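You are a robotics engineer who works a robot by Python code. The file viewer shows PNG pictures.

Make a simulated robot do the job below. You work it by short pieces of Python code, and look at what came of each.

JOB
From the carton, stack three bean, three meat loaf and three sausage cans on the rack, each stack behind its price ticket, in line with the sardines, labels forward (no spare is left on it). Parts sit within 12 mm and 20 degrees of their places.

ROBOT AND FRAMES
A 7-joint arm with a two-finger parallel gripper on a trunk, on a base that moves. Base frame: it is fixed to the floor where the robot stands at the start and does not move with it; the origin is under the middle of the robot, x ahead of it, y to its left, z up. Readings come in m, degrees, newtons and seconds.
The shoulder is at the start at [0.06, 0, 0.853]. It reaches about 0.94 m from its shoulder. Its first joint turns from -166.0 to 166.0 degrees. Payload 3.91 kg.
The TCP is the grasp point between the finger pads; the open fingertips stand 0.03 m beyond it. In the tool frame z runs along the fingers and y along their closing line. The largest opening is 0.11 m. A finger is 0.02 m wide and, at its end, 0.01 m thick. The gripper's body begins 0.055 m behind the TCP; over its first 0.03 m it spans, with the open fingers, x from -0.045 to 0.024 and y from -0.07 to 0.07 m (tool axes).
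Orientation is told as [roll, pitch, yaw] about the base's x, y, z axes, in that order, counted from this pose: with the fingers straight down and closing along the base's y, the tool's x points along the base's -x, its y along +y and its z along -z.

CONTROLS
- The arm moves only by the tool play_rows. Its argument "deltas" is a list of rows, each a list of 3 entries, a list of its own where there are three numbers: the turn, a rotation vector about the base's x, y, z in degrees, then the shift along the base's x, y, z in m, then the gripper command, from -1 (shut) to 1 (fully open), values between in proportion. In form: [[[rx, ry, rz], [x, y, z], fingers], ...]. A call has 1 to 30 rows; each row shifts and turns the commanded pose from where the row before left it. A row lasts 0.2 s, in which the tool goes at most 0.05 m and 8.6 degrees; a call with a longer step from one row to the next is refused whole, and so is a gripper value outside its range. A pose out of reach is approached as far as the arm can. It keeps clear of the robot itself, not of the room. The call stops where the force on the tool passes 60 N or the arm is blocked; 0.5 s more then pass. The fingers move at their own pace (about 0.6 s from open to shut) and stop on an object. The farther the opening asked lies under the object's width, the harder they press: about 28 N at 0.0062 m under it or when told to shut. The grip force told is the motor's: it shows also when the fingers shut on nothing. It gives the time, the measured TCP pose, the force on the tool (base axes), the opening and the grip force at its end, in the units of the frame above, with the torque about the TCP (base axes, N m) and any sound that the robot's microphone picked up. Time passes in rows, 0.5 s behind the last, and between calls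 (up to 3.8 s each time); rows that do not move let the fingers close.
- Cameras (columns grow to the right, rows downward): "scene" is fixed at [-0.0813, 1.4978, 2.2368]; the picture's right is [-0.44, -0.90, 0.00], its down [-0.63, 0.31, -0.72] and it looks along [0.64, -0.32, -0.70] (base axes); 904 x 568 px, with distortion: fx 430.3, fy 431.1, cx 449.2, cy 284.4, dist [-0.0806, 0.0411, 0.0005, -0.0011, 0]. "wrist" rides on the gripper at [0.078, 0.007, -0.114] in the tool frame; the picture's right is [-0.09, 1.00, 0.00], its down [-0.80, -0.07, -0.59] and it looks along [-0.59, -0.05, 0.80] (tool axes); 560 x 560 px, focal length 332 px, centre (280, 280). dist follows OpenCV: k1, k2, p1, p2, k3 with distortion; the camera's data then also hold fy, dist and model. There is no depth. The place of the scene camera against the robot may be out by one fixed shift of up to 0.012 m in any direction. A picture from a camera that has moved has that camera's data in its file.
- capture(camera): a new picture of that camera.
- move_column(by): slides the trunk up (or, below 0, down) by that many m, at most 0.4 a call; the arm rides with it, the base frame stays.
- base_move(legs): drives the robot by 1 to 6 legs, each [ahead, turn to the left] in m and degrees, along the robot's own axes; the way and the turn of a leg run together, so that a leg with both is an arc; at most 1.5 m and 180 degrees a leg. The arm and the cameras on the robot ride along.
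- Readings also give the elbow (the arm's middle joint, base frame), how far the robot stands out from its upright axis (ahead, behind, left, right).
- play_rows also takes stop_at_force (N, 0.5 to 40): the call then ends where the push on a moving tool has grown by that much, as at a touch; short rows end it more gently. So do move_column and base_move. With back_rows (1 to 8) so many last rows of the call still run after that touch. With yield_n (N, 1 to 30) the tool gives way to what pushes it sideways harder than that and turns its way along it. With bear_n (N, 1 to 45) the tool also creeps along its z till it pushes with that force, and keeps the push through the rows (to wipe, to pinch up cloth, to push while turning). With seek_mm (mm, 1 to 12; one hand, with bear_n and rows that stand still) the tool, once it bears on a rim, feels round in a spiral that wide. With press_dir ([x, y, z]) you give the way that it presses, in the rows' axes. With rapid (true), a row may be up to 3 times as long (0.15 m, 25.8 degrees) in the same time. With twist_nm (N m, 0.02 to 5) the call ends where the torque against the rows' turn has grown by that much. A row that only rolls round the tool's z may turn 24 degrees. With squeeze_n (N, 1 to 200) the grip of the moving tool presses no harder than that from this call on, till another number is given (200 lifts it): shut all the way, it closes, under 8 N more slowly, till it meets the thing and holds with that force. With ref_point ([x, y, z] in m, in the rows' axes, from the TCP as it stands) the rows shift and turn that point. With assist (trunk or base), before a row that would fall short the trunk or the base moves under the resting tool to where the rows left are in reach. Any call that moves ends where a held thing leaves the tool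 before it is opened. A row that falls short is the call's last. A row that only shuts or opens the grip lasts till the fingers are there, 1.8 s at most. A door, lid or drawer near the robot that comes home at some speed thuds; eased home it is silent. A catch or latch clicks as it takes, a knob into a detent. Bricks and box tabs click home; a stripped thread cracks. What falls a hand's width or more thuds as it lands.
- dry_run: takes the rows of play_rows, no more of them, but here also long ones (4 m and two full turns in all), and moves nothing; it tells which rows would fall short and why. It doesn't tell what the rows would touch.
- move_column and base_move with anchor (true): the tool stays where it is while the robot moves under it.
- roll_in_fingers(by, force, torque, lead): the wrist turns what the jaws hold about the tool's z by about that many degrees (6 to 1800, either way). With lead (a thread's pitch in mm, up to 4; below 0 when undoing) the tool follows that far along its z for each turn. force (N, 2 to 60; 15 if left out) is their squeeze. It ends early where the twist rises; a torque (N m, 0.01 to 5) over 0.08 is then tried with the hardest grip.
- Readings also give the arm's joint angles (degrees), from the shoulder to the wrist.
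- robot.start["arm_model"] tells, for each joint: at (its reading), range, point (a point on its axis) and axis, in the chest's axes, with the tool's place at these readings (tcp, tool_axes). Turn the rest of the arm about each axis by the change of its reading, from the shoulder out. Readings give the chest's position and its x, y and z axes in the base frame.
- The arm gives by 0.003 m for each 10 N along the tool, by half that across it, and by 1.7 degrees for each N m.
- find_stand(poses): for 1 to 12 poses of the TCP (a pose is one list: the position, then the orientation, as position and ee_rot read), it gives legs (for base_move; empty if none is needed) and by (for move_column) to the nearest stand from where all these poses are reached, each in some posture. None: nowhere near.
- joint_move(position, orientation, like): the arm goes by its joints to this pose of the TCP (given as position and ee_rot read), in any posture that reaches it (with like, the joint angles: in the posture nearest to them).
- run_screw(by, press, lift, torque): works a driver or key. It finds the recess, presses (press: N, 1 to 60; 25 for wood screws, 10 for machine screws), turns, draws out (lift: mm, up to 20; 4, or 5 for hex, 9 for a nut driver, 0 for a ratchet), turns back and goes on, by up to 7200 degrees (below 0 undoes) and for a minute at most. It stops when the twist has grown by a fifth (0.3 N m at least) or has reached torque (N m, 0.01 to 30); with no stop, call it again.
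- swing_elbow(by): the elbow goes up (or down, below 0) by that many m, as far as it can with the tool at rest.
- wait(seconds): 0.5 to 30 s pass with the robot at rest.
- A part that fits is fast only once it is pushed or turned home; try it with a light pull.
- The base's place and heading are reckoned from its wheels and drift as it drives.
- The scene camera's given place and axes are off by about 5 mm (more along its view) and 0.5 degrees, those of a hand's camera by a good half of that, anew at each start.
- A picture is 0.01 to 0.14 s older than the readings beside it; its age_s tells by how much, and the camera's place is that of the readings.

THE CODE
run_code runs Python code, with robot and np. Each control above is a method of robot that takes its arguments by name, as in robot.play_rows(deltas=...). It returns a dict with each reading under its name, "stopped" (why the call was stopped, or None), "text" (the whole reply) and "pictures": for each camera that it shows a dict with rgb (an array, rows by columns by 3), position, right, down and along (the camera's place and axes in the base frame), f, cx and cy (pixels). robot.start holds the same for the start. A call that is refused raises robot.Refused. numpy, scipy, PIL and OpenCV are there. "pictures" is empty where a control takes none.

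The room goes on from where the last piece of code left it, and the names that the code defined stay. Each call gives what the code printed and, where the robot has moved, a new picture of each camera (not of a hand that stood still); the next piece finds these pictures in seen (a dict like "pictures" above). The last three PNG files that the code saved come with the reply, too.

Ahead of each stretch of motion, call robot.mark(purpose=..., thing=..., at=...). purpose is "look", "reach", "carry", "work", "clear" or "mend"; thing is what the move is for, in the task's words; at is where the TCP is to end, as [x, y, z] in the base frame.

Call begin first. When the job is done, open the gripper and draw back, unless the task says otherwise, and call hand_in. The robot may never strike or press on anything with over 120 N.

Request:
begin()

```text
The code runs in /workdir/runs/start0.
time: 0.0
position: [0.3837, -0.435, 0.6529]
ee_rot: [-0.1, 0.0, 0.0]
ft_force: [-0.2, 0.3, 0.2]
moment: [0.04, 0.05, 0.02]
opening: 0.1101
gripper_force: 0.0
joint angles: [70.6, 46.3, 24.6, 96.6, -26.1, 42.9, -33.3]
elbow: [0.1744, -0.2772, 1.0911]
trunk travel left (down, up): [-0.298, 0.312]
robot x, y, heading: [0.0002, 0.0015, 0.1]
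stands out: [0.445, 0.25, 0.258, 0.504]
chest position: [-0.0004, -0.0005, 0.853]
chest axes: [[1.0, 0.0, 0.0], [0.0, 1.0, 0.0001], [0.0, -0.0001, 1.0]]
at 0 s; pictures: scene, wrist
```

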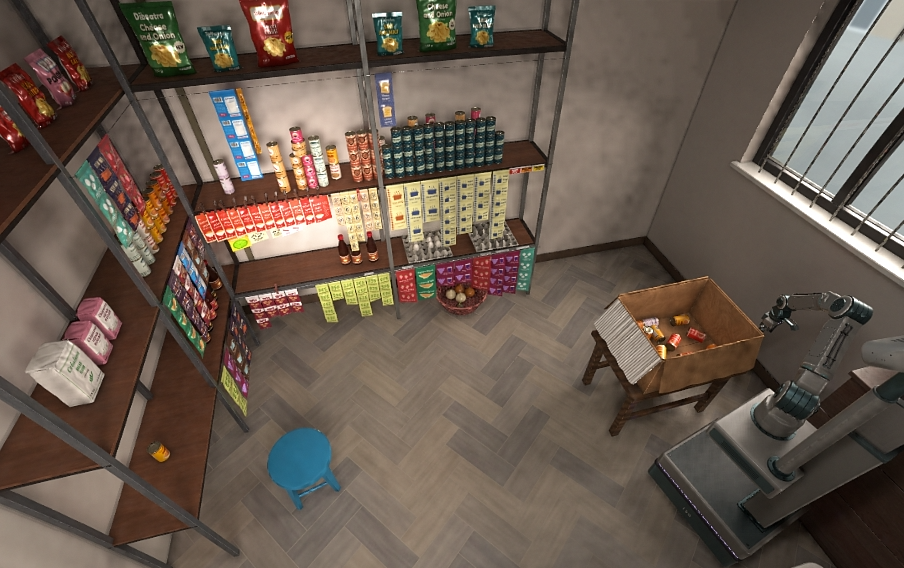

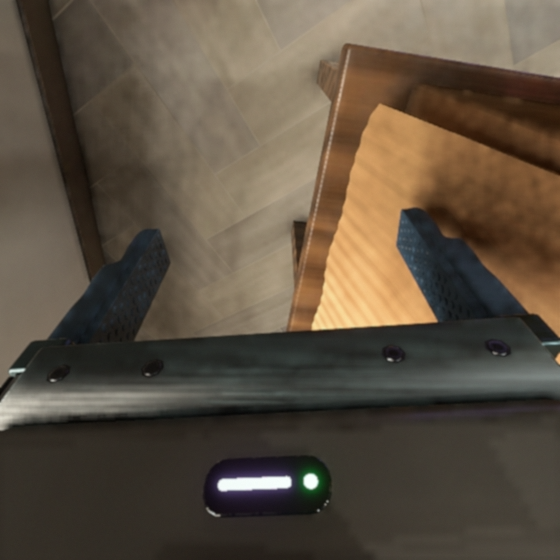

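```python
import cv2, json
from PIL import Image
s=robot.start
for k,v in s.items():
    if k!='pictures': print(k, v)
for k,p in s['pictures'].items():
    print(k,{a:b for a,b in p.items() if a!='rgb'})
def crop(img,x0,y0,x1,y1,k,name):
    c=img[y0:y1,x0:x1]
    c=cv2.resize(c,None,fx=k,fy=k,interpolation=cv2.INTER_CUBIC)
    Image.fromarray(c).save(name)
sc=s['pictures']['scene']['rgb']
crop(sc,360,70,580,260,5,'a.png')
crop(sc,580,250,800,440,5,'b.png')
crop(sc,170,70,390,260,5,'c.png')
```

```text
stopped None
text time: 0.0
position: [0.3837, -0.435, 0.6529]
ee_rot: [-0.1, 0.0, 0.0]
ft_force: [-0.2, 0.3, 0.2]
moment: [0.04, 0.05, 0.02]
opening: 0.1101
gripper_force: 0.0
joint angles: [70.6, 46.3, 24.6, 96.6, -26.1, 42.9, -33.3]
elbow: [0.1744, -0.2772, 1.0911]
trunk travel left (down, up): [-0.298, 0.312]
robot x, y, heading: [0.0002, 0.0015, 0.1]
stands out: [0.445, 0.25, 0.258, 0.504]
chest position: [-0.0004, -0.0005, 0.853]
chest axes: [[1.0, 0.0, 0.0], [0.0, 1.0, 0.0001], [0.0, -0.0001, 1.0]]
time 0.0
position [0.3837, -0.435, 0.6529]
ee_rot [-0.1, 0.0, 0.0]
ft_force [-0.2, 0.3, 0.2]
moment [0.04, 0.05, 0.02]
opening 0.1101
gripper_force 0.0
joint angles [70.6, 46.3, 24.6, 96.6, -26.1, 42.9, -33.3]
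elbow [0.1744, -0.2772, 1.0911]
trunk travel left (down, up) [-0.298, 0.312]
robot x, y, heading [0.0002, 0.0015, 0.1]
stands out [0.445, 0.25, 0.258, 0.504]
chest position [-0.0004, -0.0005, 0.853]
chest axes [[1.0, 0.0, 0.0], [0.0, 1.0, 0.0001], [0.0, -0.0001, 1.0]]
arm_model {'at': [70.59, 46.26, 24.6, 96.58, -26.08, 42.89, -33.32], 'range': [[-164.0, 164.0], [-84.0, 118.0], [-147.0, 147.0], [2.0, 147.0], [-164.0, 164.0], [-115.0, 115.0], [-172.0, 172.0]], 'point': [[0.06, 0.0001, -0.1599], [0.06, 0.0001, 0.0001], [0.0873, -0.0776, 0.0789], [0.1739, -0.276, 0.238], [0.2494, -0.3454, 0.1792], [0.385, -0.4343, 0.005], [0.3852, -0.4343, -0.065]], 'axis': [[0.0, -0.0001, -1.0], [0.9432, 0.3323, 0.0], [0.24, -0.6814, 0.6915], [0.762, 0.5736, 0.3007], [0.57, -0.3736, -0.7318], [0.5492, 0.8357, 0.0011], [0.0016, 0.0003, -1.0]], 'slides': [False, False, False, False, False, False, False], 'tcp': [0.3854, -0.4343, -0.2], 'tool_axes': [[-1.0, -0.0001, -0.0016], [-0.0001, 1.0, 0.0003], [0.0016, 0.0003, -1.0]]}
scene {'position': array([-0.0813,  1.4978,  2.2368]), 'right': array([-0.4408, -0.8976,  0.    ]), 'down': array([-0.6274,  0.3081, -0.7152]), 'along': array([ 0.6419, -0.3153, -0.699 ]), 'f': 430.3, 'cx': 449.2, 'cy': 284.4, 'fy': 431.1, 'dist': array([-0.0806,  0.0411,  0.0005, -0.0011,  0.    ]), 'model': 'radial', 'age_s': 0.019}
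wrist {'position': array([ 0.3073, -0.4275,  0.7674]), 'right': array([8.690e-02, 9.962e-01, 2.000e-04]), 'down': array([ 0.8004, -0.07  ,  0.5954]), 'along': array([ 0.5931, -0.0516, -0.8034]), 'f': 332.4, 'cx': 280.0, 'cy': 280.0, 'age_s': 0.04}
at 0 s; pictures: a.png, b.png, c.png
```

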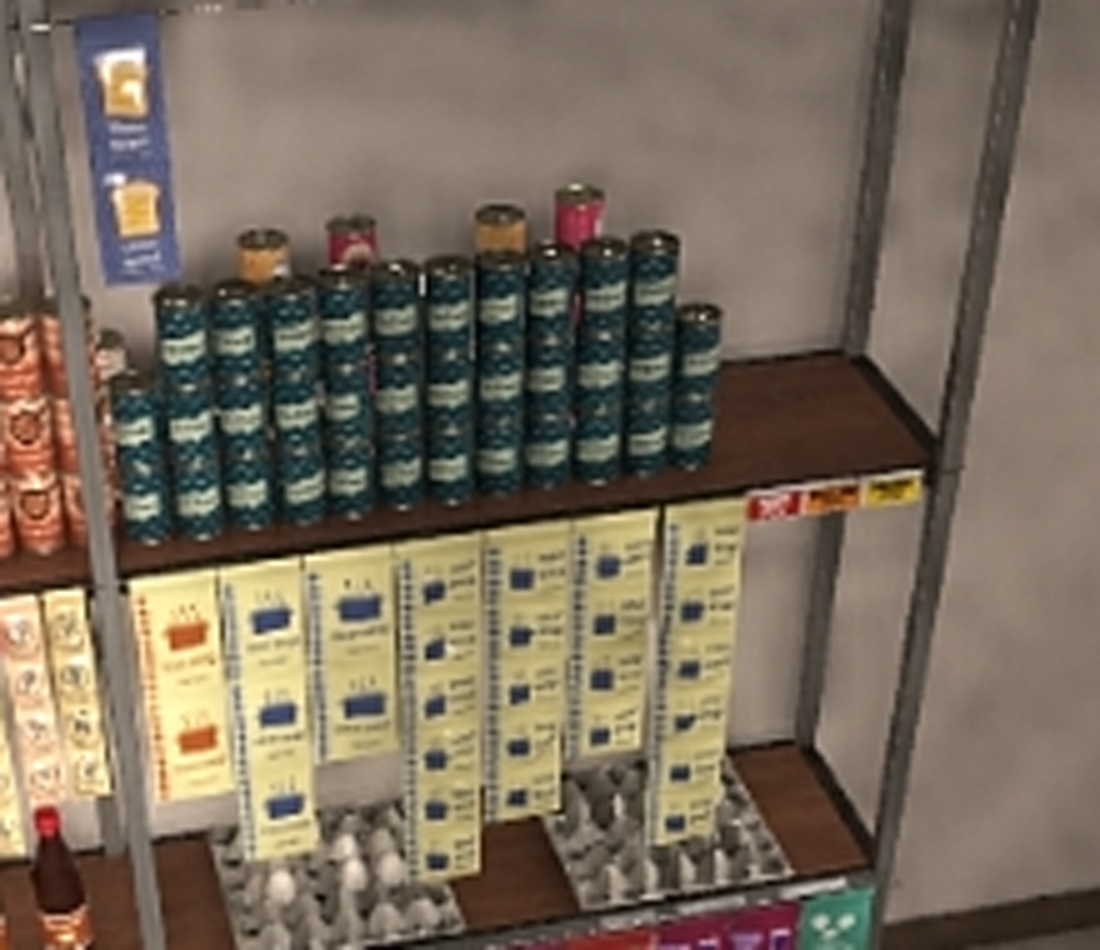

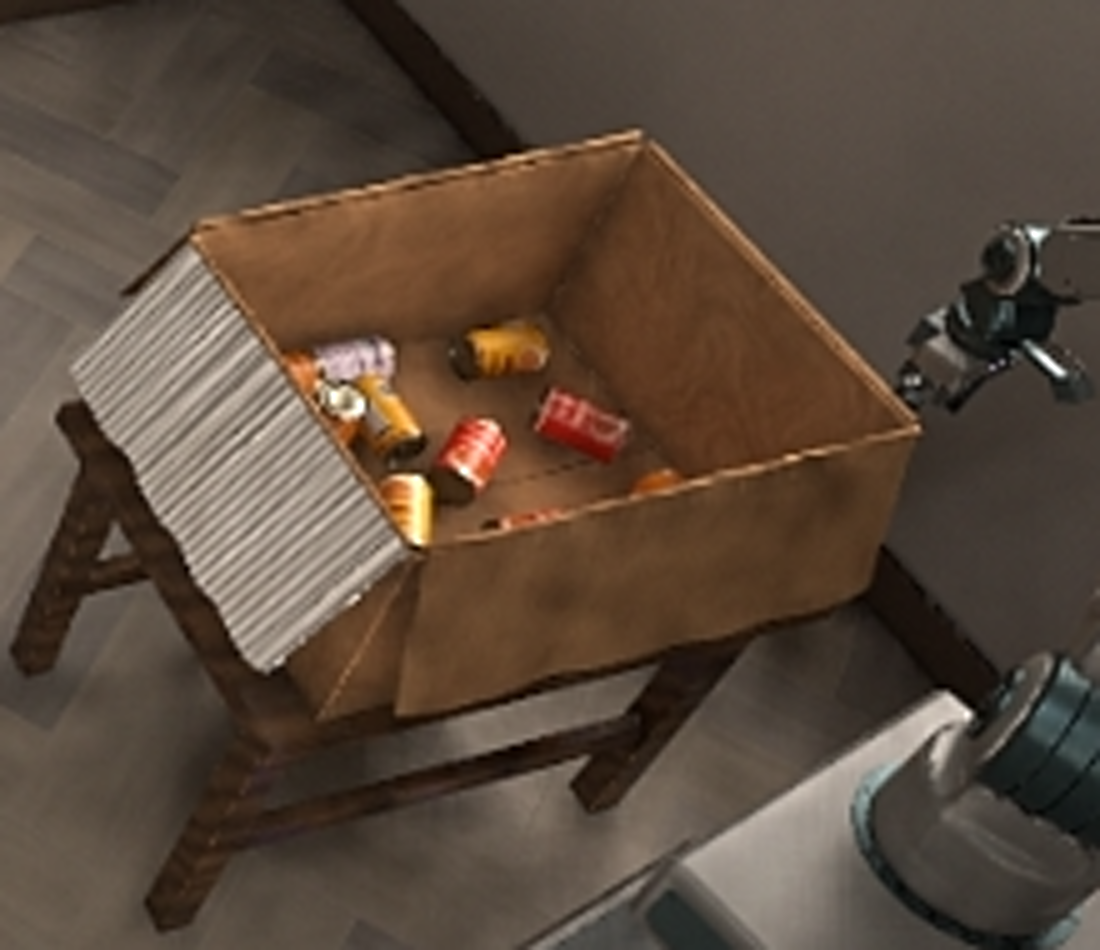

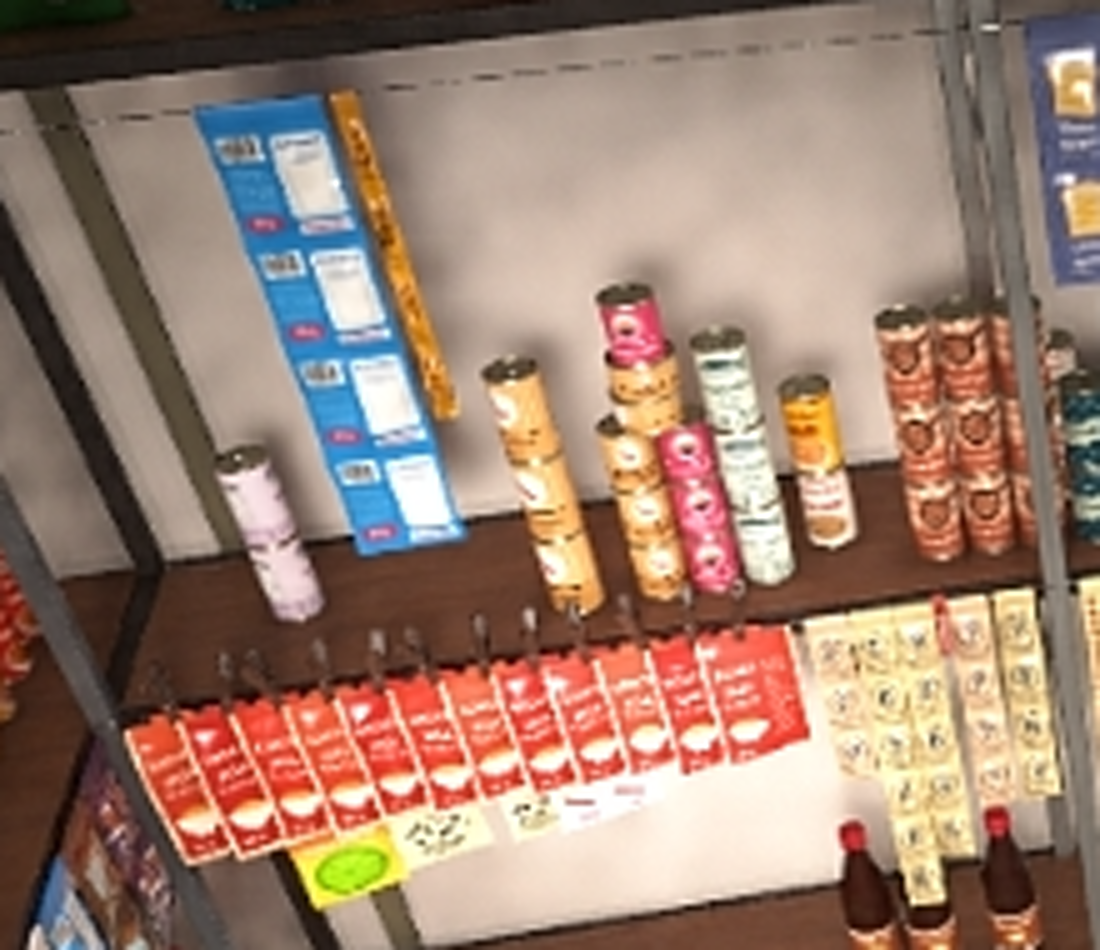

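```python
from scipy.spatial.transform import Rotation as Rot
np.set_printoptions(precision=4,suppress=True,linewidth=150)
def ray(p,u,v):
    K=np.array([[p['f'],0,p['cx']],[0,p.get('fy',p['f']),p['cy']],[0,0,1]])
    if p.get('dist') is not None:
        xy=cv2.undistortPointsIter(np.array([[[u,v]]],float),K,np.array(p['dist']),None,None,(cv2.TERM_CRITERIA_COUNT|cv2.TERM_CRITERIA_EPS,50,1e-9))[0,0]
    else: xy=[(u-p['cx'])/p['f'],(v-p['cy'])/p['f']]
    d=np.array(p['along'])+xy[0]*np.array(p['right'])+xy[1]*np.array(p['down'])
    return np.array(p['position']),d/np.linalg.norm(d)
def atz(p,u,v,z):
    o,d=ray(p,u,v); return o+d*(z-o[2])/d[2]
def proj(p,X):
    X=np.atleast_2d(X)-np.array(p['position'])
    c=np.stack([X@np.array(p['right']),X@np.array(p['down']),X@np.array(p['along'])],1)
    x=c[:,0]/c[:,2]; y=c[:,1]/c[:,2]
    if p.get('dist') is not None:
        k1,k2,p1,p2,k3=p['dist']; r2=x*x+y*y; f=1+k1*r2+k2*r2*r2+k3*r2**3
        x,y=x*f+2*p1*x*y+p2*(r2+2*x*x), y*f+p1*(r2+2*y*y)+2*p2*x*y
    return np.stack([p['f']*x+p['cx'],p.get('fy',p['f'])*y+p['cy']],1)
def tri(obs):
    A=np.zeros((3,3));b=np.zeros(3)
    for p,u,v in obs:
        o,d=ray(p,u,v);M=np.eye(3)-np.outer(d,d);A+=M;b+=M@o
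    X=np.linalg.solve(A,b)
    return X,[ (proj(p,X)[0]-[u,v]).round(1) for p,u,v in obs]
S0=s['pictures']['scene']; W0=s['pictures']['wrist']
def above(p,u,v,xy):
    o,d=ray(p,u,v); t=((np.array(xy[:2])-o[:2])@d[:2])/(d[:2]@d[:2]); return o+t*d
for n,uv in dict(postR=(528,294),postM=(398,318),corner=(645,243),wallR=(778,392),wallB=(540,262),leg1=(586,384),leg2=(614,435),leg3=(699,412),basket=(461,314),stool=(299,509),postL=(247,431),base1=(650,474)).items():
    print(n,atz(S0,*uv,0))
pr=atz(S0,528,294,0); pm=atz(S0,398,318,0)
print(above(S0,549,163,pr),above(S0,567,42,pr),above(S0,537,244,pr))
print(above(S0,380,186,pm))
for z in (0.6,0.65,0.7,0.75,0.8):
    print(z,[atz(S0,580+u/5,250+v/5,z)[:2] for u,v in [(195,230),(642,135),(918,428),(418,548)]])
crop(sc,500,240,904,568,3,'a.png')
crop(sc,470,130,570,200,10,'b.png')
```

```text
postR [1.6297 0.0169 0.    ]
postM [1.8314 0.9515 0.    ]
corner [ 1.6934 -1.209   0.    ]
wallR [ 0.245  -0.9028  0.    ]
wallB [ 1.8836 -0.2657  0.    ]
leg1 [0.8309 0.1232 0.    ]
leg2 [0.4956 0.1926 0.    ]
leg3 [ 0.375  -0.3528  0.    ]
basket [1.6729 0.5447 0.    ]
stool [0.8796 1.8499 0.    ]
postL [1.4189 2.0233 0.    ]
base1 [0.2389 0.1692 0.    ]
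[1.638  0.0266 1.0494] [1.6445 0.0344 1.6776] [1.6299 0.0171 0.4666]
[1.8337 0.9596 1.0423]
0.6 [array([ 0.9407, -0.0192]), array([ 0.8256, -0.5926]), array([ 0.3991, -0.4942]), array([0.5243, 0.0765])]
0.65 [array([0.9095, 0.0271]), array([ 0.7979, -0.5288]), array([ 0.3844, -0.4334]), array([0.5058, 0.1199])]
0.7 [array([0.8783, 0.0735]), array([ 0.7701, -0.4649]), array([ 0.3698, -0.3725]), array([0.4873, 0.1633])]
0.75 [array([0.847 , 0.1198]), array([ 0.7424, -0.4011]), array([ 0.3551, -0.3117]), array([0.4688, 0.2067])]
0.8 [array([0.8158, 0.1661]), array([ 0.7147, -0.3372]), array([ 0.3404, -0.2508]), array([0.4503, 0.2501])]
at 0 s; pictures: a.png, b.png
```

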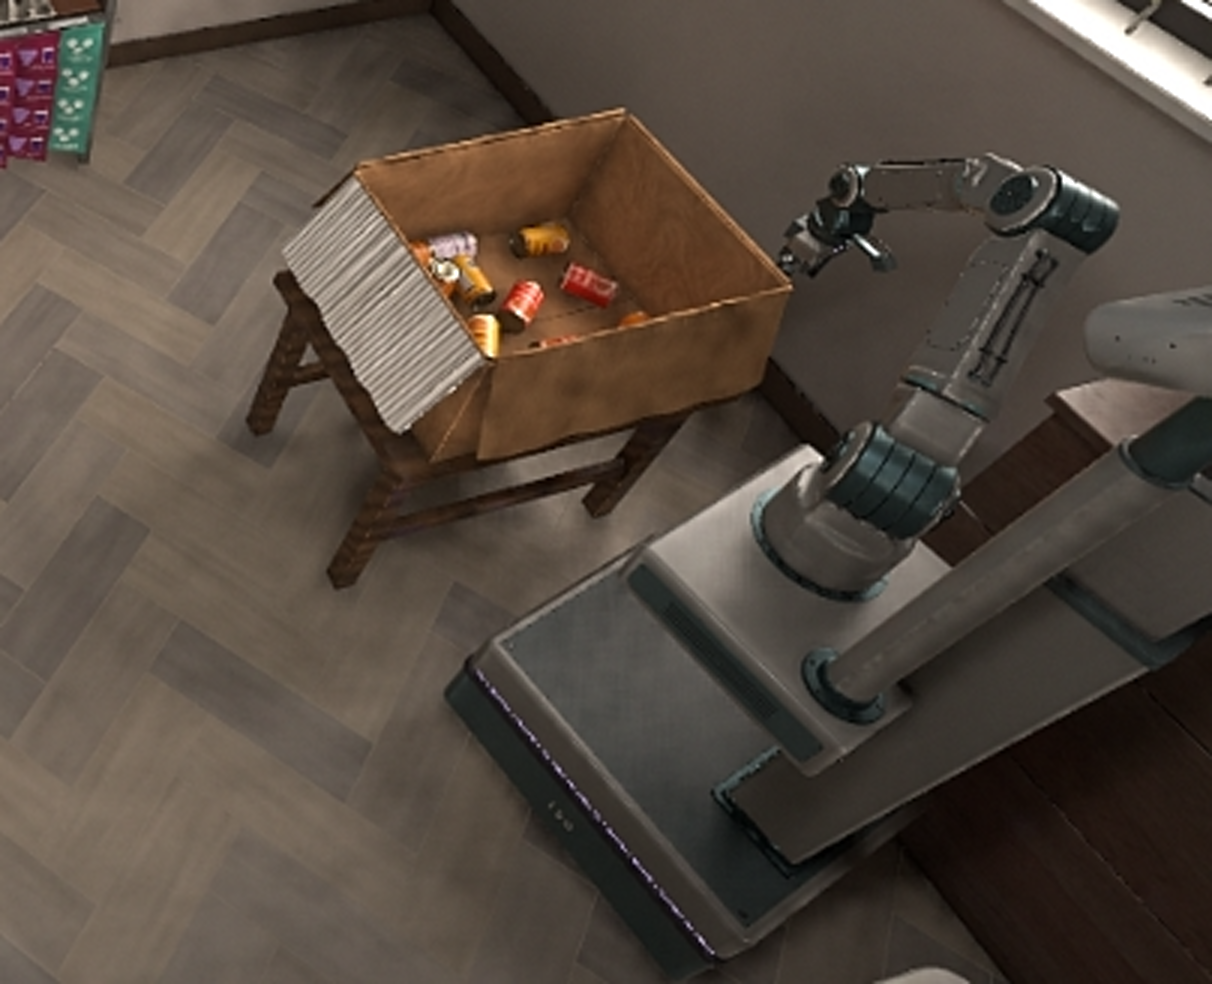

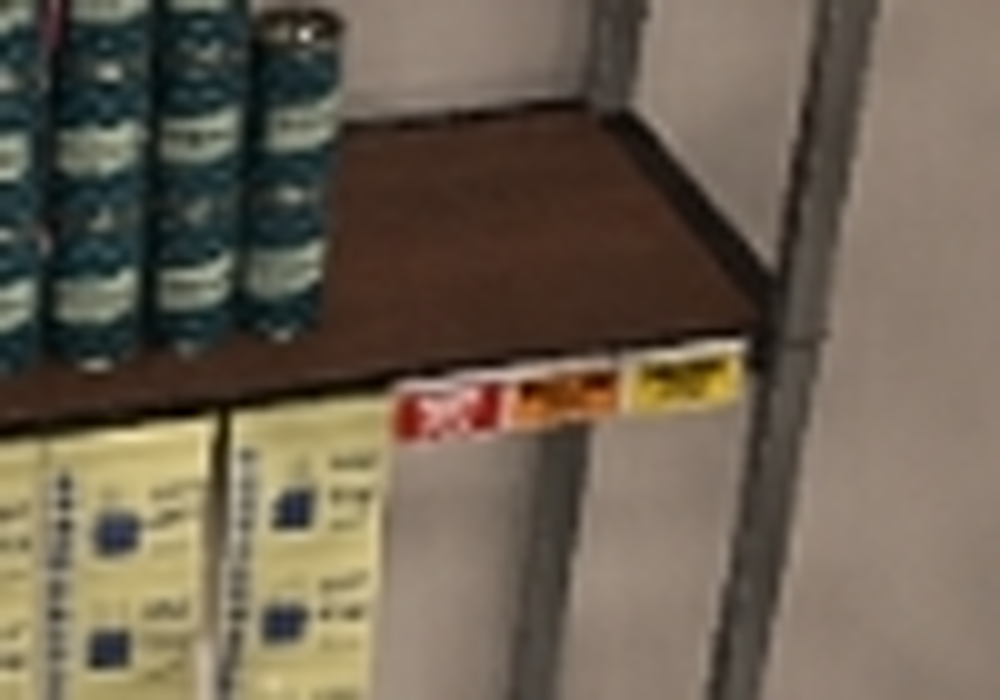

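```python
R0=np.diag([-1.,1,-1])
def Rof(e): return Rot.from_euler('xyz',e,degrees=True).as_matrix()@R0
def Eof(R): return Rot.from_matrix(R@R0.T).as_euler('xyz',degrees=True)
def rv(v): return Rot.from_rotvec(np.radians(v)).as_matrix()
def Rz(a): return rv([0,0,a])
ST=dict(r=s,g=1.0)
def cur(): return np.array(ST['r']['position']),Rof(ST['r']['ee_rot'])
def upd(r,show=True):
    if 'position' in r: ST['r']=r
    if show: print({k:r.get(k) for k in ['stopped','time','position','ee_rot','ft_force','moment','opening','gripper_force','joint angles','elbow']})
    return r
def gof(w): return float(np.clip(w/0.11*2-1,-1,1))
def dense(wps,start=None,blend=0.04):
    # wps: list of (pos,R,grip); returns finely sampled, corner-rounded path
    p,R=start if start is not None else cur(); g=ST['g']
    P=[p];Q=[R];G=[g]
    for (p2,R2,g2) in wps:
        p2=np.array(p2,float); R2=Q[-1] if R2 is None else R2; g2=G[-1] if g2 is None else g2
        p,R,g=P[-1],Q[-1],G[-1]
        w=Rot.from_matrix(R2@R.T).as_rotvec()
        L=max(np.linalg.norm(p2-p),np.degrees(np.linalg.norm(w))*0.05/8.6,1e-4)
        n=max(1,int(np.ceil(L/0.002)))
        for i in range(1,n+1):
            t=i/n; P.append(p+(p2-p)*t);Q.append(Rot.from_rotvec(w*t).as_matrix()@R);G.append(g+(g2-g)*t)
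    P=np.array(P);G=np.array(G);q=Rot.from_matrix(np.array(Q)).as_quat()
    for i in range(1,len(q)):
        if q[i]@q[i-1]<0:q[i]*=-1
    k=int(blend/0.002);N=len(P);P2=P.copy();q2=q.copy()
    for i in range(N):
        h=min(k,i,N-1-i)
        P2[i]=P[i-h:i+h+1].mean(0);q2[i]=q[i-h:i+h+1].mean(0)
    return P2,Rot.from_quat(q2),G
def mkrows(wps,v=0.04,blend=0.04,start=None,vend=0.3,vstart=0.4):
    P,Q,G=dense(wps,start,blend)
    ds=np.maximum(np.linalg.norm(np.diff(P,axis=0),axis=1),np.degrees((Q[1:]*Q[:-1].inv()).magnitude())*0.05/8.6)+1e-9
    S=np.r_[0,np.cumsum(ds)];L=S[-1]
    sp=v*np.minimum(1,np.minimum(np.sqrt(vstart**2+S/(2*v)),np.sqrt(vend**2+(L-S)/(2.5*v))))
    T=np.r_[0,np.cumsum(ds/(0.5*(sp[1:]+sp[:-1])))]
    n=max(1,int(np.ceil(T[-1])));tt=np.linspace(0,T[-1],n+1)
    from scipy.spatial.transform import Slerp
    Pn=np.stack([np.interp(tt,T,P[:,j]) for j in range(3)],1);Qn=Slerp(T,Q)(np.clip(tt,0,T[-1]));Gn=np.interp(tt,T,G)
    return [[np.degrees((Qn[i+1]*Qn[i].inv()).as_rotvec()).tolist(),(Pn[i+1]-Pn[i]).tolist(),float(np.clip(Gn[i+1],-1,1))] for i in range(n)]
def play(rows,show=True,**kw):
    n=int(np.ceil(len(rows)/30));m=int(np.ceil(len(rows)/n))
    for i in range(0,len(rows),m):
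        r=robot.play_rows(deltas=rows[i:i+m],**kw);ST['g']=rows[i:i+m][-1][2]
        upd(r,show and (i+m>=len(rows) or r['stopped']))
        if r['stopped']: print(r['text']);break
    return r
def go(wps,v=0.04,blend=0.04,show=True,**kw): return play(mkrows(wps,v,blend),show,**kw)
def cap(c='wrist'): return robot.capture(camera=c)['pictures'][c]
def save(p,name,k=2,box=None):
    im=p['rgb'] if isinstance(p,dict) else p
    if box is None: box=(0,0,im.shape[1],im.shape[0])
    crop(im,*box,k,name)
p,R=cur()
tgt=np.array([0.50,-0.11,0.88])
rows=mkrows([(p+[0,-0.005,0.2],None,None),(tgt,Rof([0,0,-7]),None)],blend=0.05)
print(len(rows));print(robot.dry_run(deltas=rows)['text'])
```

```text
16
every row is in reach
at 0 s; pictures: scene, wrist
```

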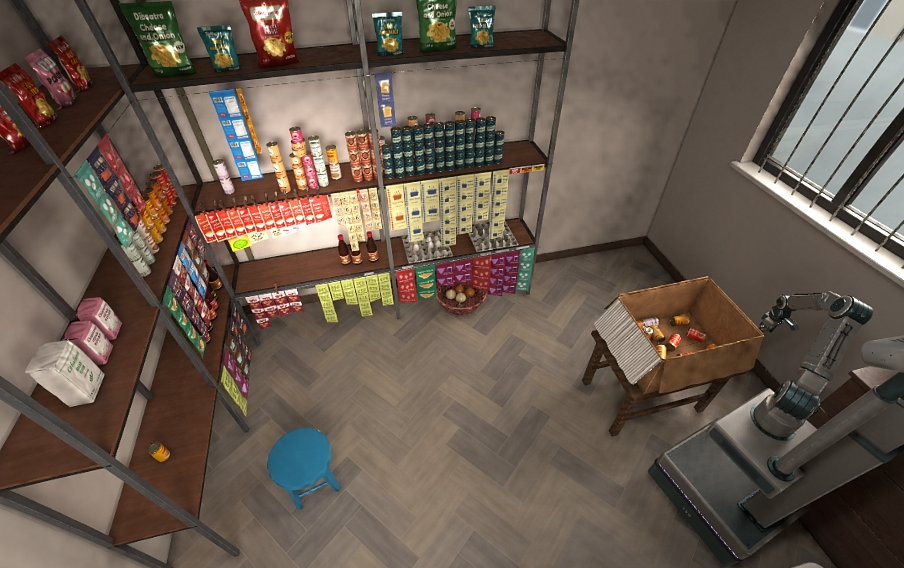

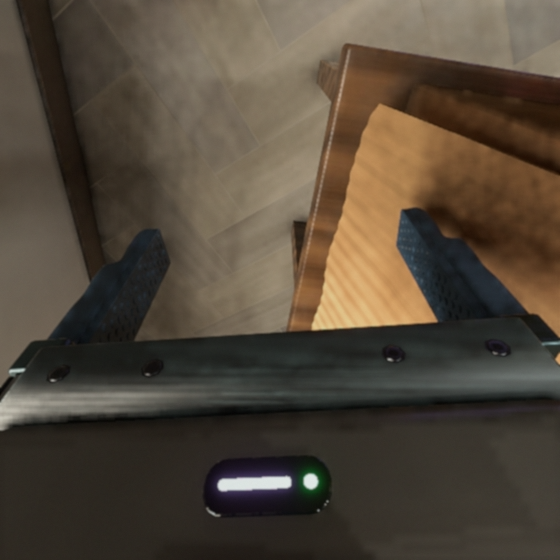

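```python
robot.mark(purpose="reach",thing="cans in the carton",at=tgt.tolist())
r=play(rows)
W1=cap();save(W1,'a.png',3,(0,0,560,360))
```

```text
{'stopped': None, 'time': 3.6, 'position': [0.5027, -0.1091, 0.8792], 'ee_rot': [0.1, -0.2, -7.2], 'ft_force': [0.4, 0.2, 0.1], 'moment': [0.02, 0.02, 0.04], 'opening': 0.1101, 'gripper_force': 0.1, 'joint angles': [47.0, 16.9, 39.8, 103.9, -11.9, 63.1, 4.2], 'elbow': [0.1711, -0.0838, 1.2062]}
at 4 s; pictures: scene, wrist, a.png
```

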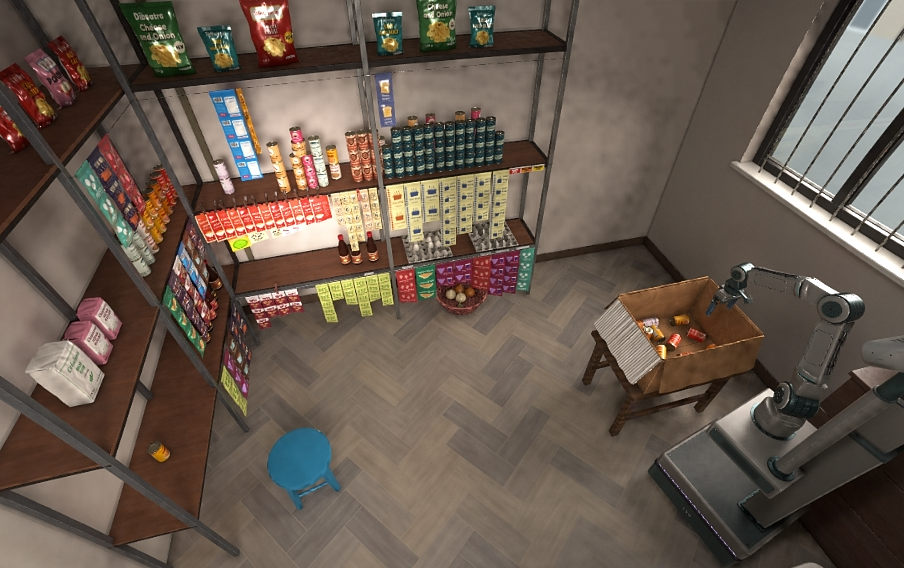

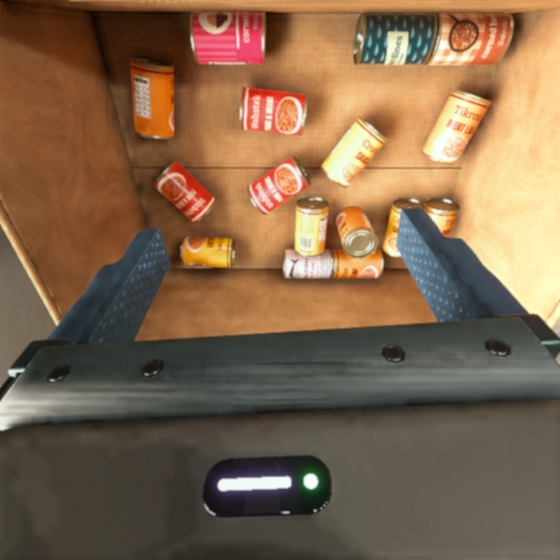

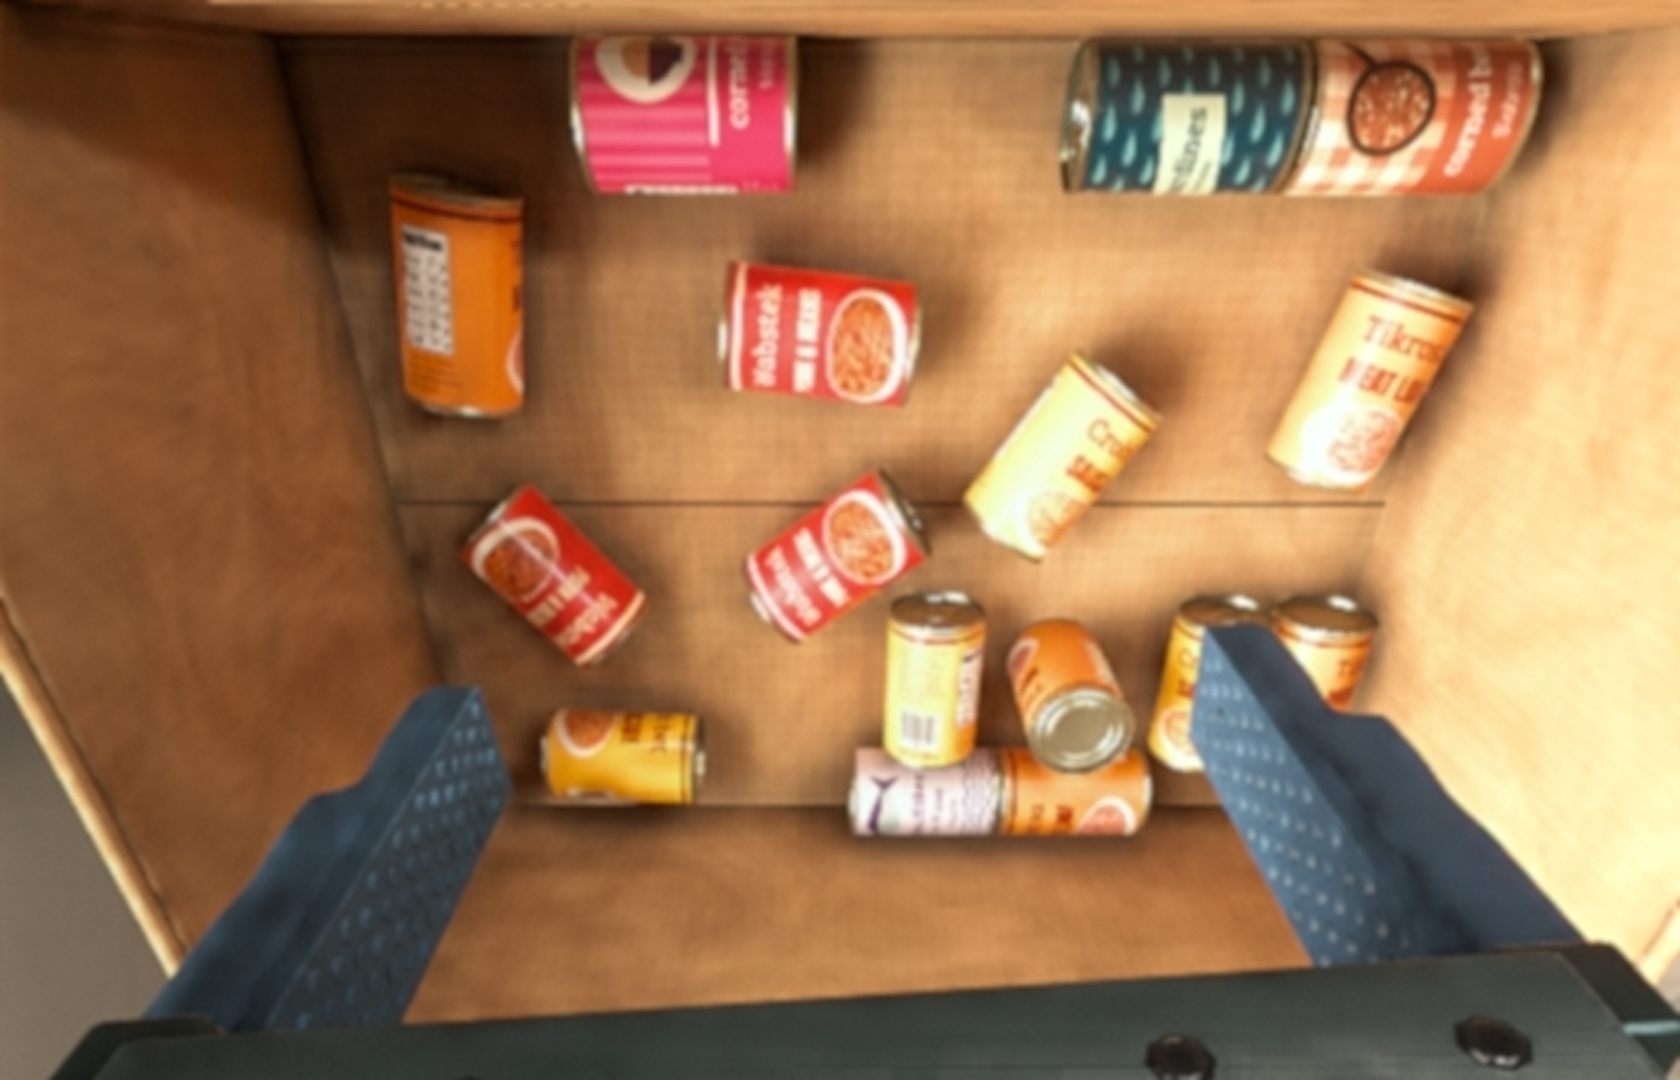

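```python
S1=seen['scene']
save(W1,'a.png',7,(270,80,500,290))
save(W1,'b.png',6,(110,40,330,280))
ims=[cap('scene')['rgb'].astype(float) for i in range(4)]
sc1=np.mean(ims,0).astype(np.uint8)
crop(sc1,630,295,730,370,12,'c.png')
# floor corner far right
print(tri([(S0,580+548/5,250+312/5),(W1,470/3,803/3)]))
for n,a,b in [('B2',(580,428),(555,575)),('B3',(470,460),(838,555)),('S2',(500,350),(625,757))]:
    print(n,tri([(S0,580+a[0]/5,250+a[1]/5),(W1,b[0]/3,b[1]/3)]))
```

```text
(array([ 0.7266, -0.3925,  0.4865]), [array([0.4, 1.3]), array([0., 4.])])
B2 (array([ 0.5878, -0.2735,  0.5092]), [array([0.5, 0.6]), array([0.9, 2.3])])
B3 (array([ 0.6083, -0.1314,  0.5118]), [array([0.5, 0.8]), array([0.7, 3.1])])
S2 (array([ 0.7018, -0.2778,  0.5085]), [array([0.4, 1.2]), array([0.3, 3.7])])
at 4 s; pictures: a.png, b.png, c.png
```

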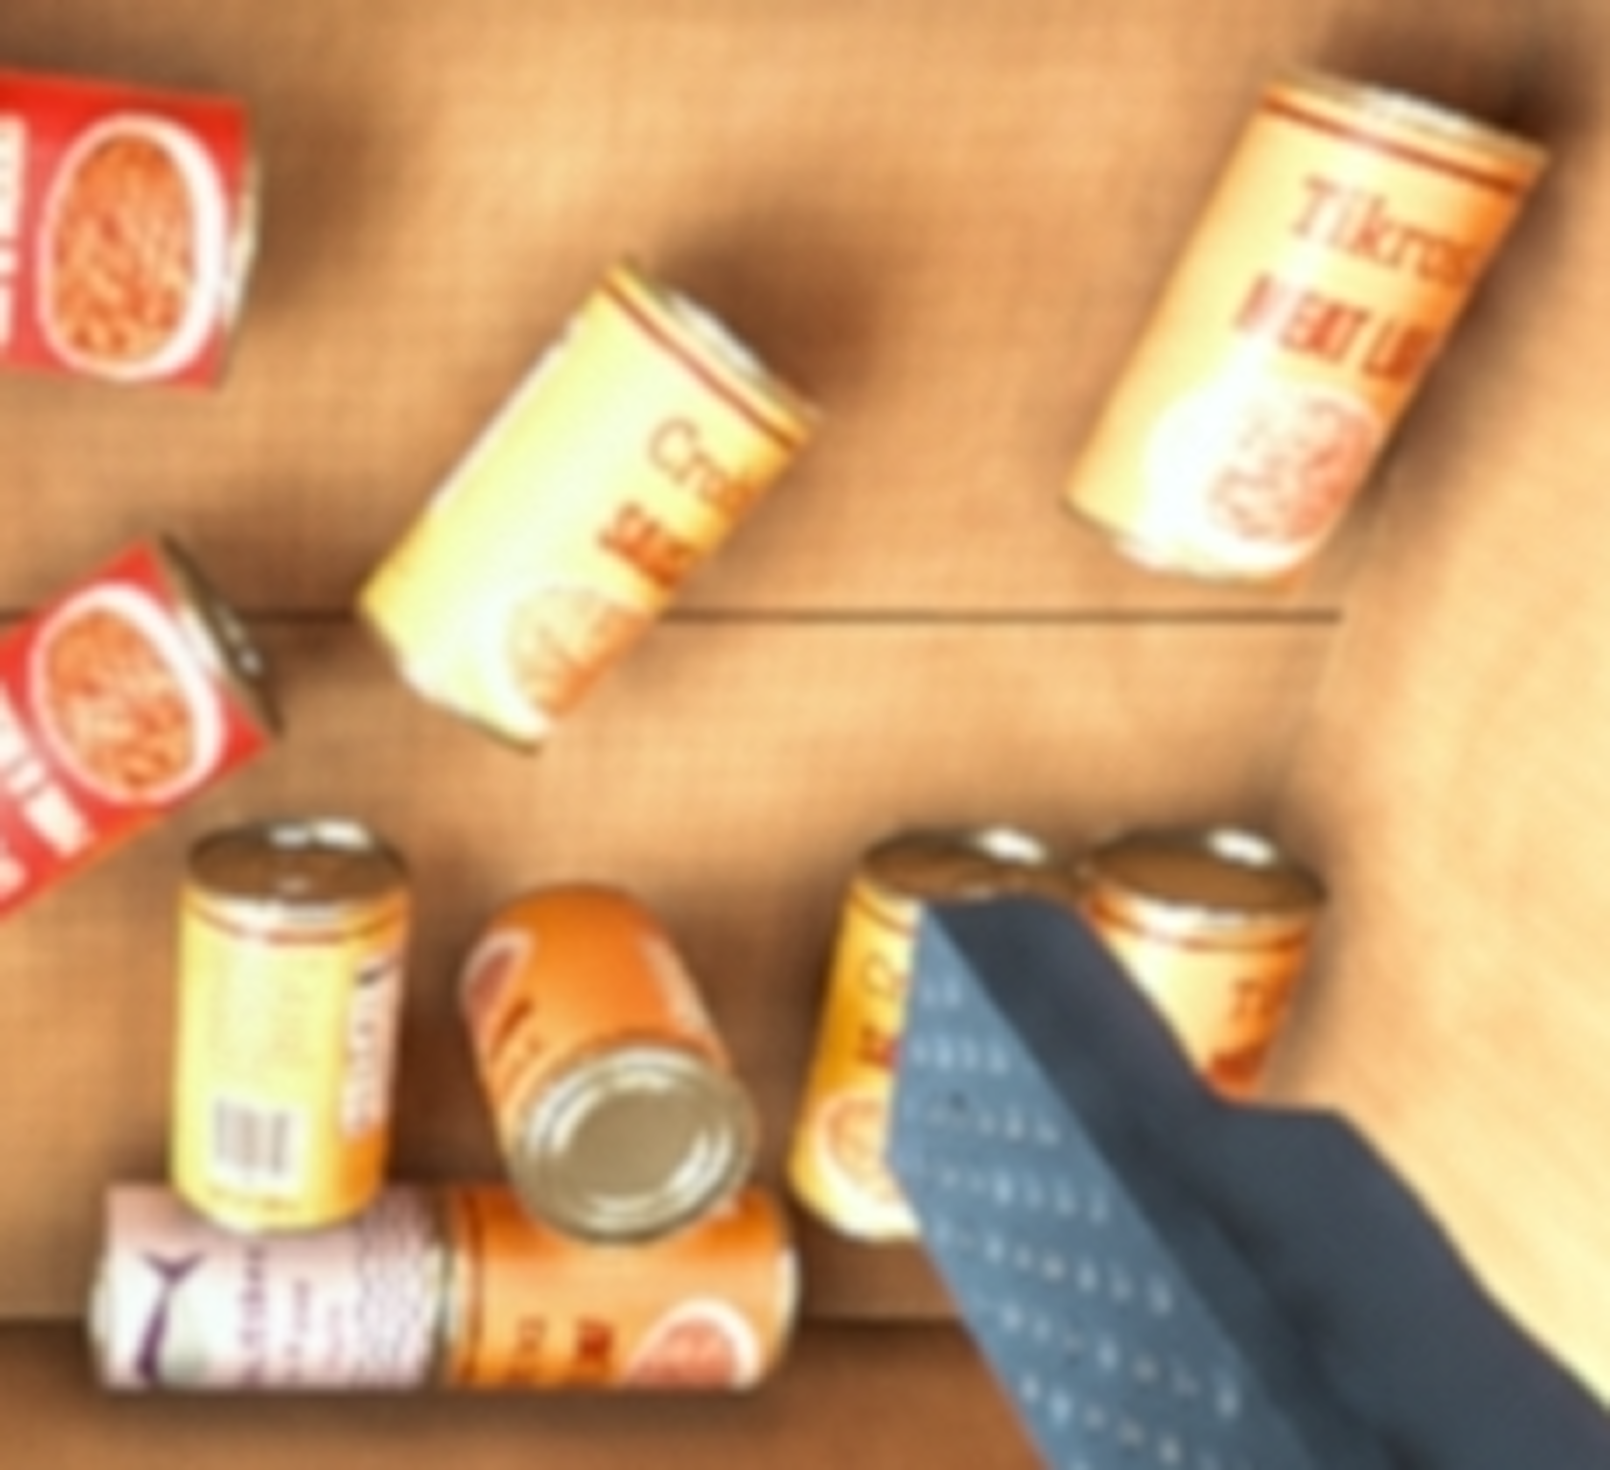

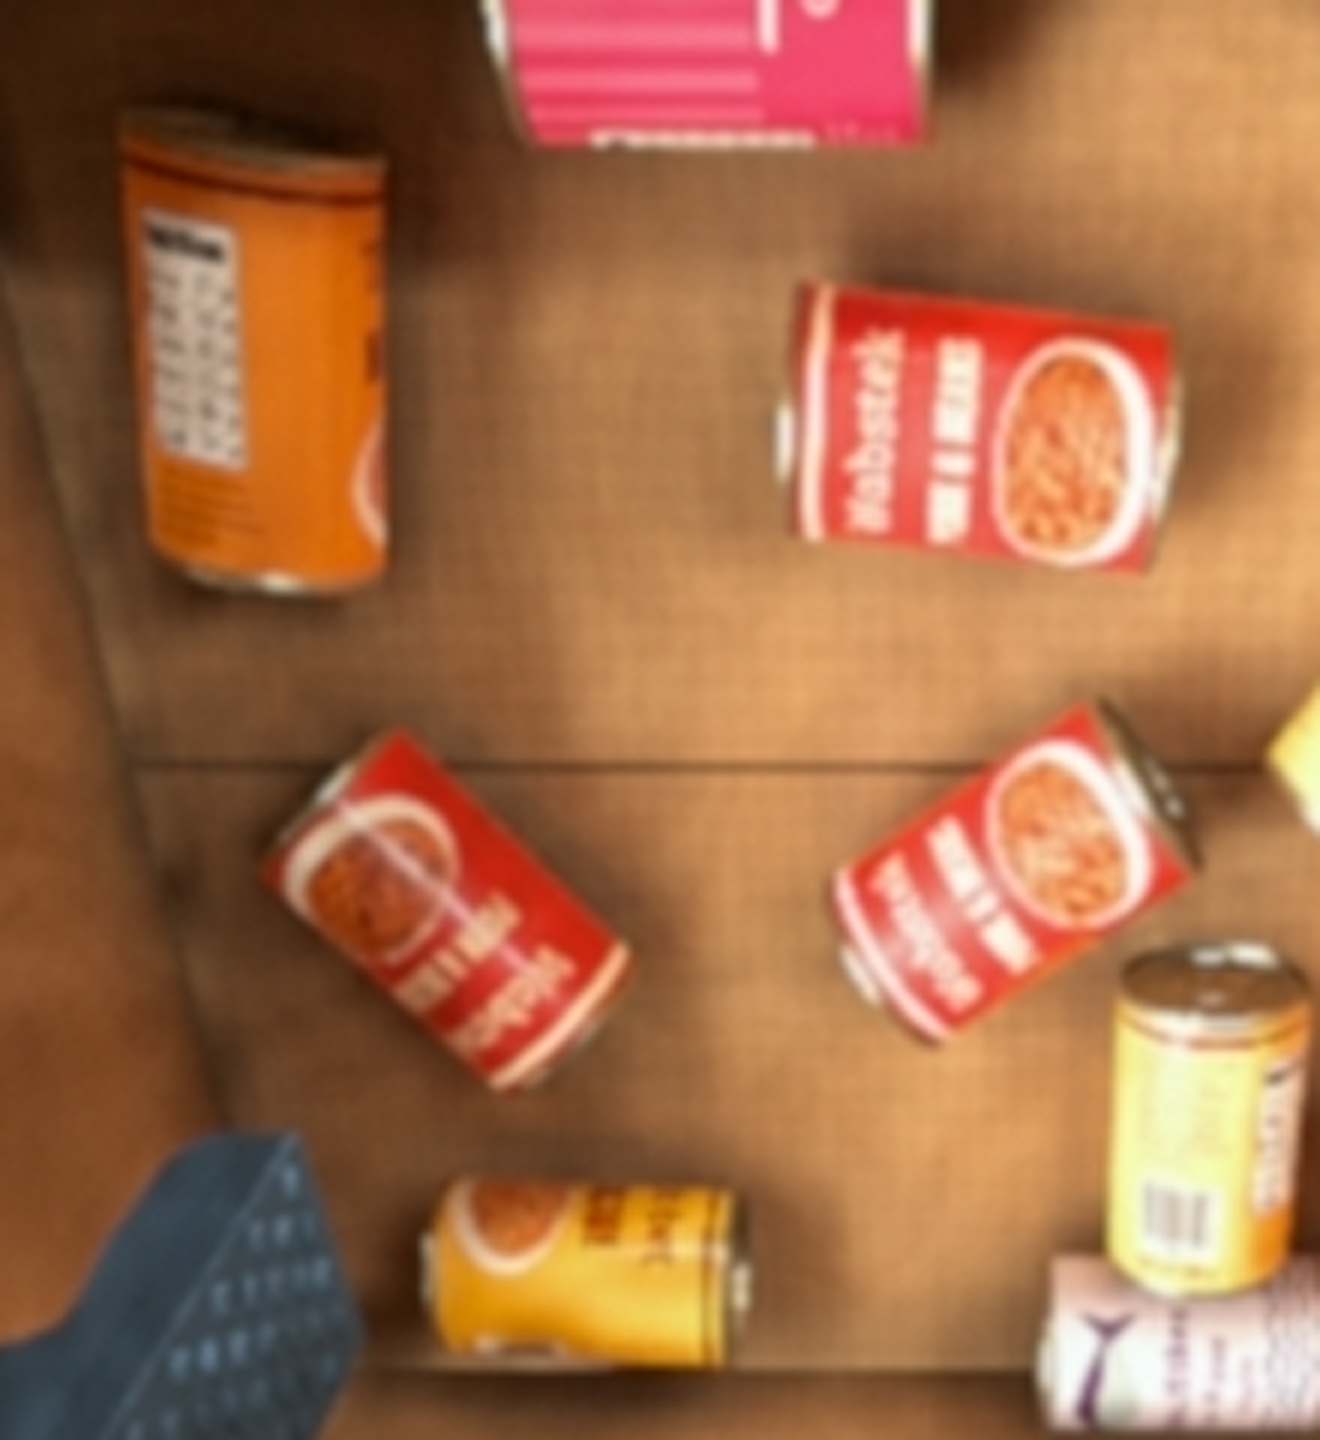

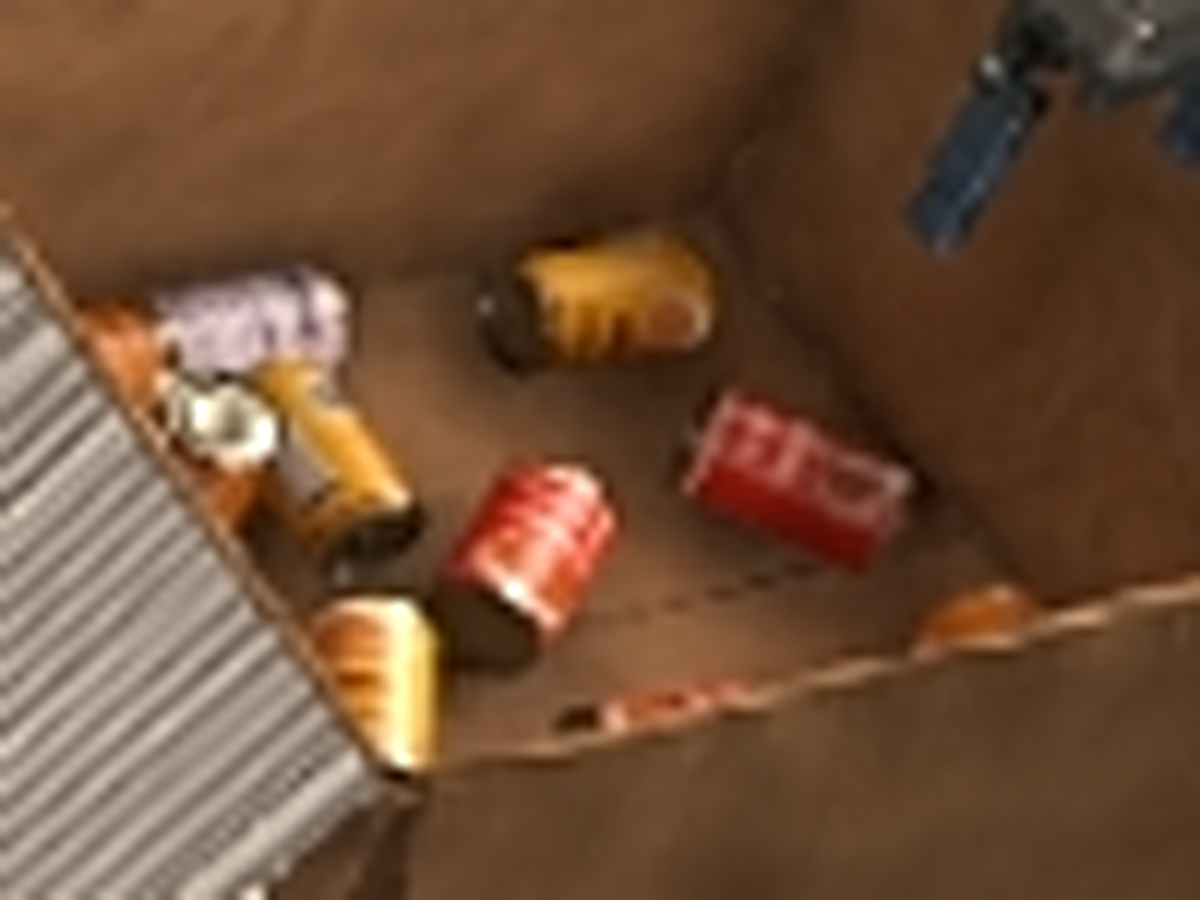

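```python
TH=-12.2
RM=Rz(TH)   # room->base
def toR(X): return np.array(X)@RM
def toB(X): return RM@np.array(X,float)
def ortho(p,z,u0,u1,v0,v1,res=0.0005,name=None,grid=0.05):
    us=np.arange(u0,u1,res);vs=np.arange(v0,v1,res)
    V,U=np.meshgrid(vs,us)
    X=np.stack([U,V,np.full_like(U,z)],-1).reshape(-1,3)@RM.T
    uv=proj(p,X).reshape(*U.shape,2).astype(np.float32)
    im=cv2.remap(p['rgb'],uv[...,0],uv[...,1],cv2.INTER_CUBIC)
    if grid:
        for u in np.arange(np.ceil(u0/grid)*grid,u1,grid):
            y=int((u-u0)/res);cv2.line(im,(0,y),(im.shape[1],y),(0,255,255),1);cv2.putText(im,'%.2f'%u,(2,y-2),0,0.5,(255,255,255),1)
        for v in np.arange(np.ceil(v0/grid)*grid,v1,grid):
            x=int((v-v0)/res);cv2.line(im,(x,0),(x,im.shape[0]),(0,255,255),1);cv2.putText(im,'%.2f'%v,(x+2,14),0,0.5,(255,255,255),1)
    if name: Image.fromarray(im).save(name)
    return im
_=ortho(W1,0.507,0.38,0.88,-0.32,0.32,name='a.png')
for uv in [(470,803),(395,503),(1385,503),(1200,808),(280,40),(1500,190)]:
    print(uv,toR(atz(W1,uv[0]/3,uv[1]/3,0.48)))
# rim height: rim edge in wrist vs scene
for z in (0.68,0.7,0.72,0.74,0.76):
    print(z,toR(atz(W1,0,203,z)),toR(atz(W1,57,322,z)),toR(atz(W1,557,305,z)),[toR(atz(S0,580+u/5,250+v/5,z))[:2] for u,v in [(195,230),(642,135),(918,428),(418,548)]])
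print(toR(W1['position']))
```

```text
(470, 803) [ 0.7885 -0.231   0.48  ]
(395, 503) [ 0.6018 -0.2277  0.48  ]
(1385, 503) [0.6027 0.28   0.48  ]
(1200, 808) [0.7935 0.2261 0.48  ]
(280, 40) [ 0.4167 -0.2242  0.48  ]
(1500, 190) [0.4678 0.2857 0.48  ]
0.68 [ 0.5715 -0.2802  0.68  ] [ 0.7356 -0.2893  0.68  ] [0.7084 0.3456 0.68  ] [array([0.859 , 0.2419]), array([ 0.8672, -0.3143]), array([ 0.451 , -0.3085]), array([0.4527, 0.2472])]
0.7 [ 0.5628 -0.2624  0.7   ] [ 0.7163 -0.2709  0.7   ] [0.6909 0.3235 0.7   ] [array([0.8429, 0.2574]), array([ 0.851 , -0.2917]), array([ 0.4401, -0.286 ]), array([0.4418, 0.2626])]
0.72 [ 0.554  -0.2445  0.72  ] [ 0.6971 -0.2525  0.72  ] [0.6734 0.3013 0.72  ] [array([0.8268, 0.2729]), array([ 0.8348, -0.269 ]), array([ 0.4293, -0.2634]), array([0.4309, 0.278 ])]
0.74 [ 0.5452 -0.2267  0.74  ] [ 0.6778 -0.234   0.74  ] [0.6559 0.2792 0.74  ] [array([0.8107, 0.2884]), array([ 0.8185, -0.2464]), array([ 0.4184, -0.2409]), array([0.42  , 0.2934])]
0.76 [ 0.5365 -0.2089  0.76  ] [ 0.6586 -0.2156  0.76  ] [0.6384 0.257  0.76  ] [array([0.7945, 0.3038]), array([ 0.8023, -0.2238]), array([ 0.4075, -0.2183]), array([0.4091, 0.3088])]
[ 0.4344 -0.0009  0.993 ]
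at 4 s; pictures: a.png
```

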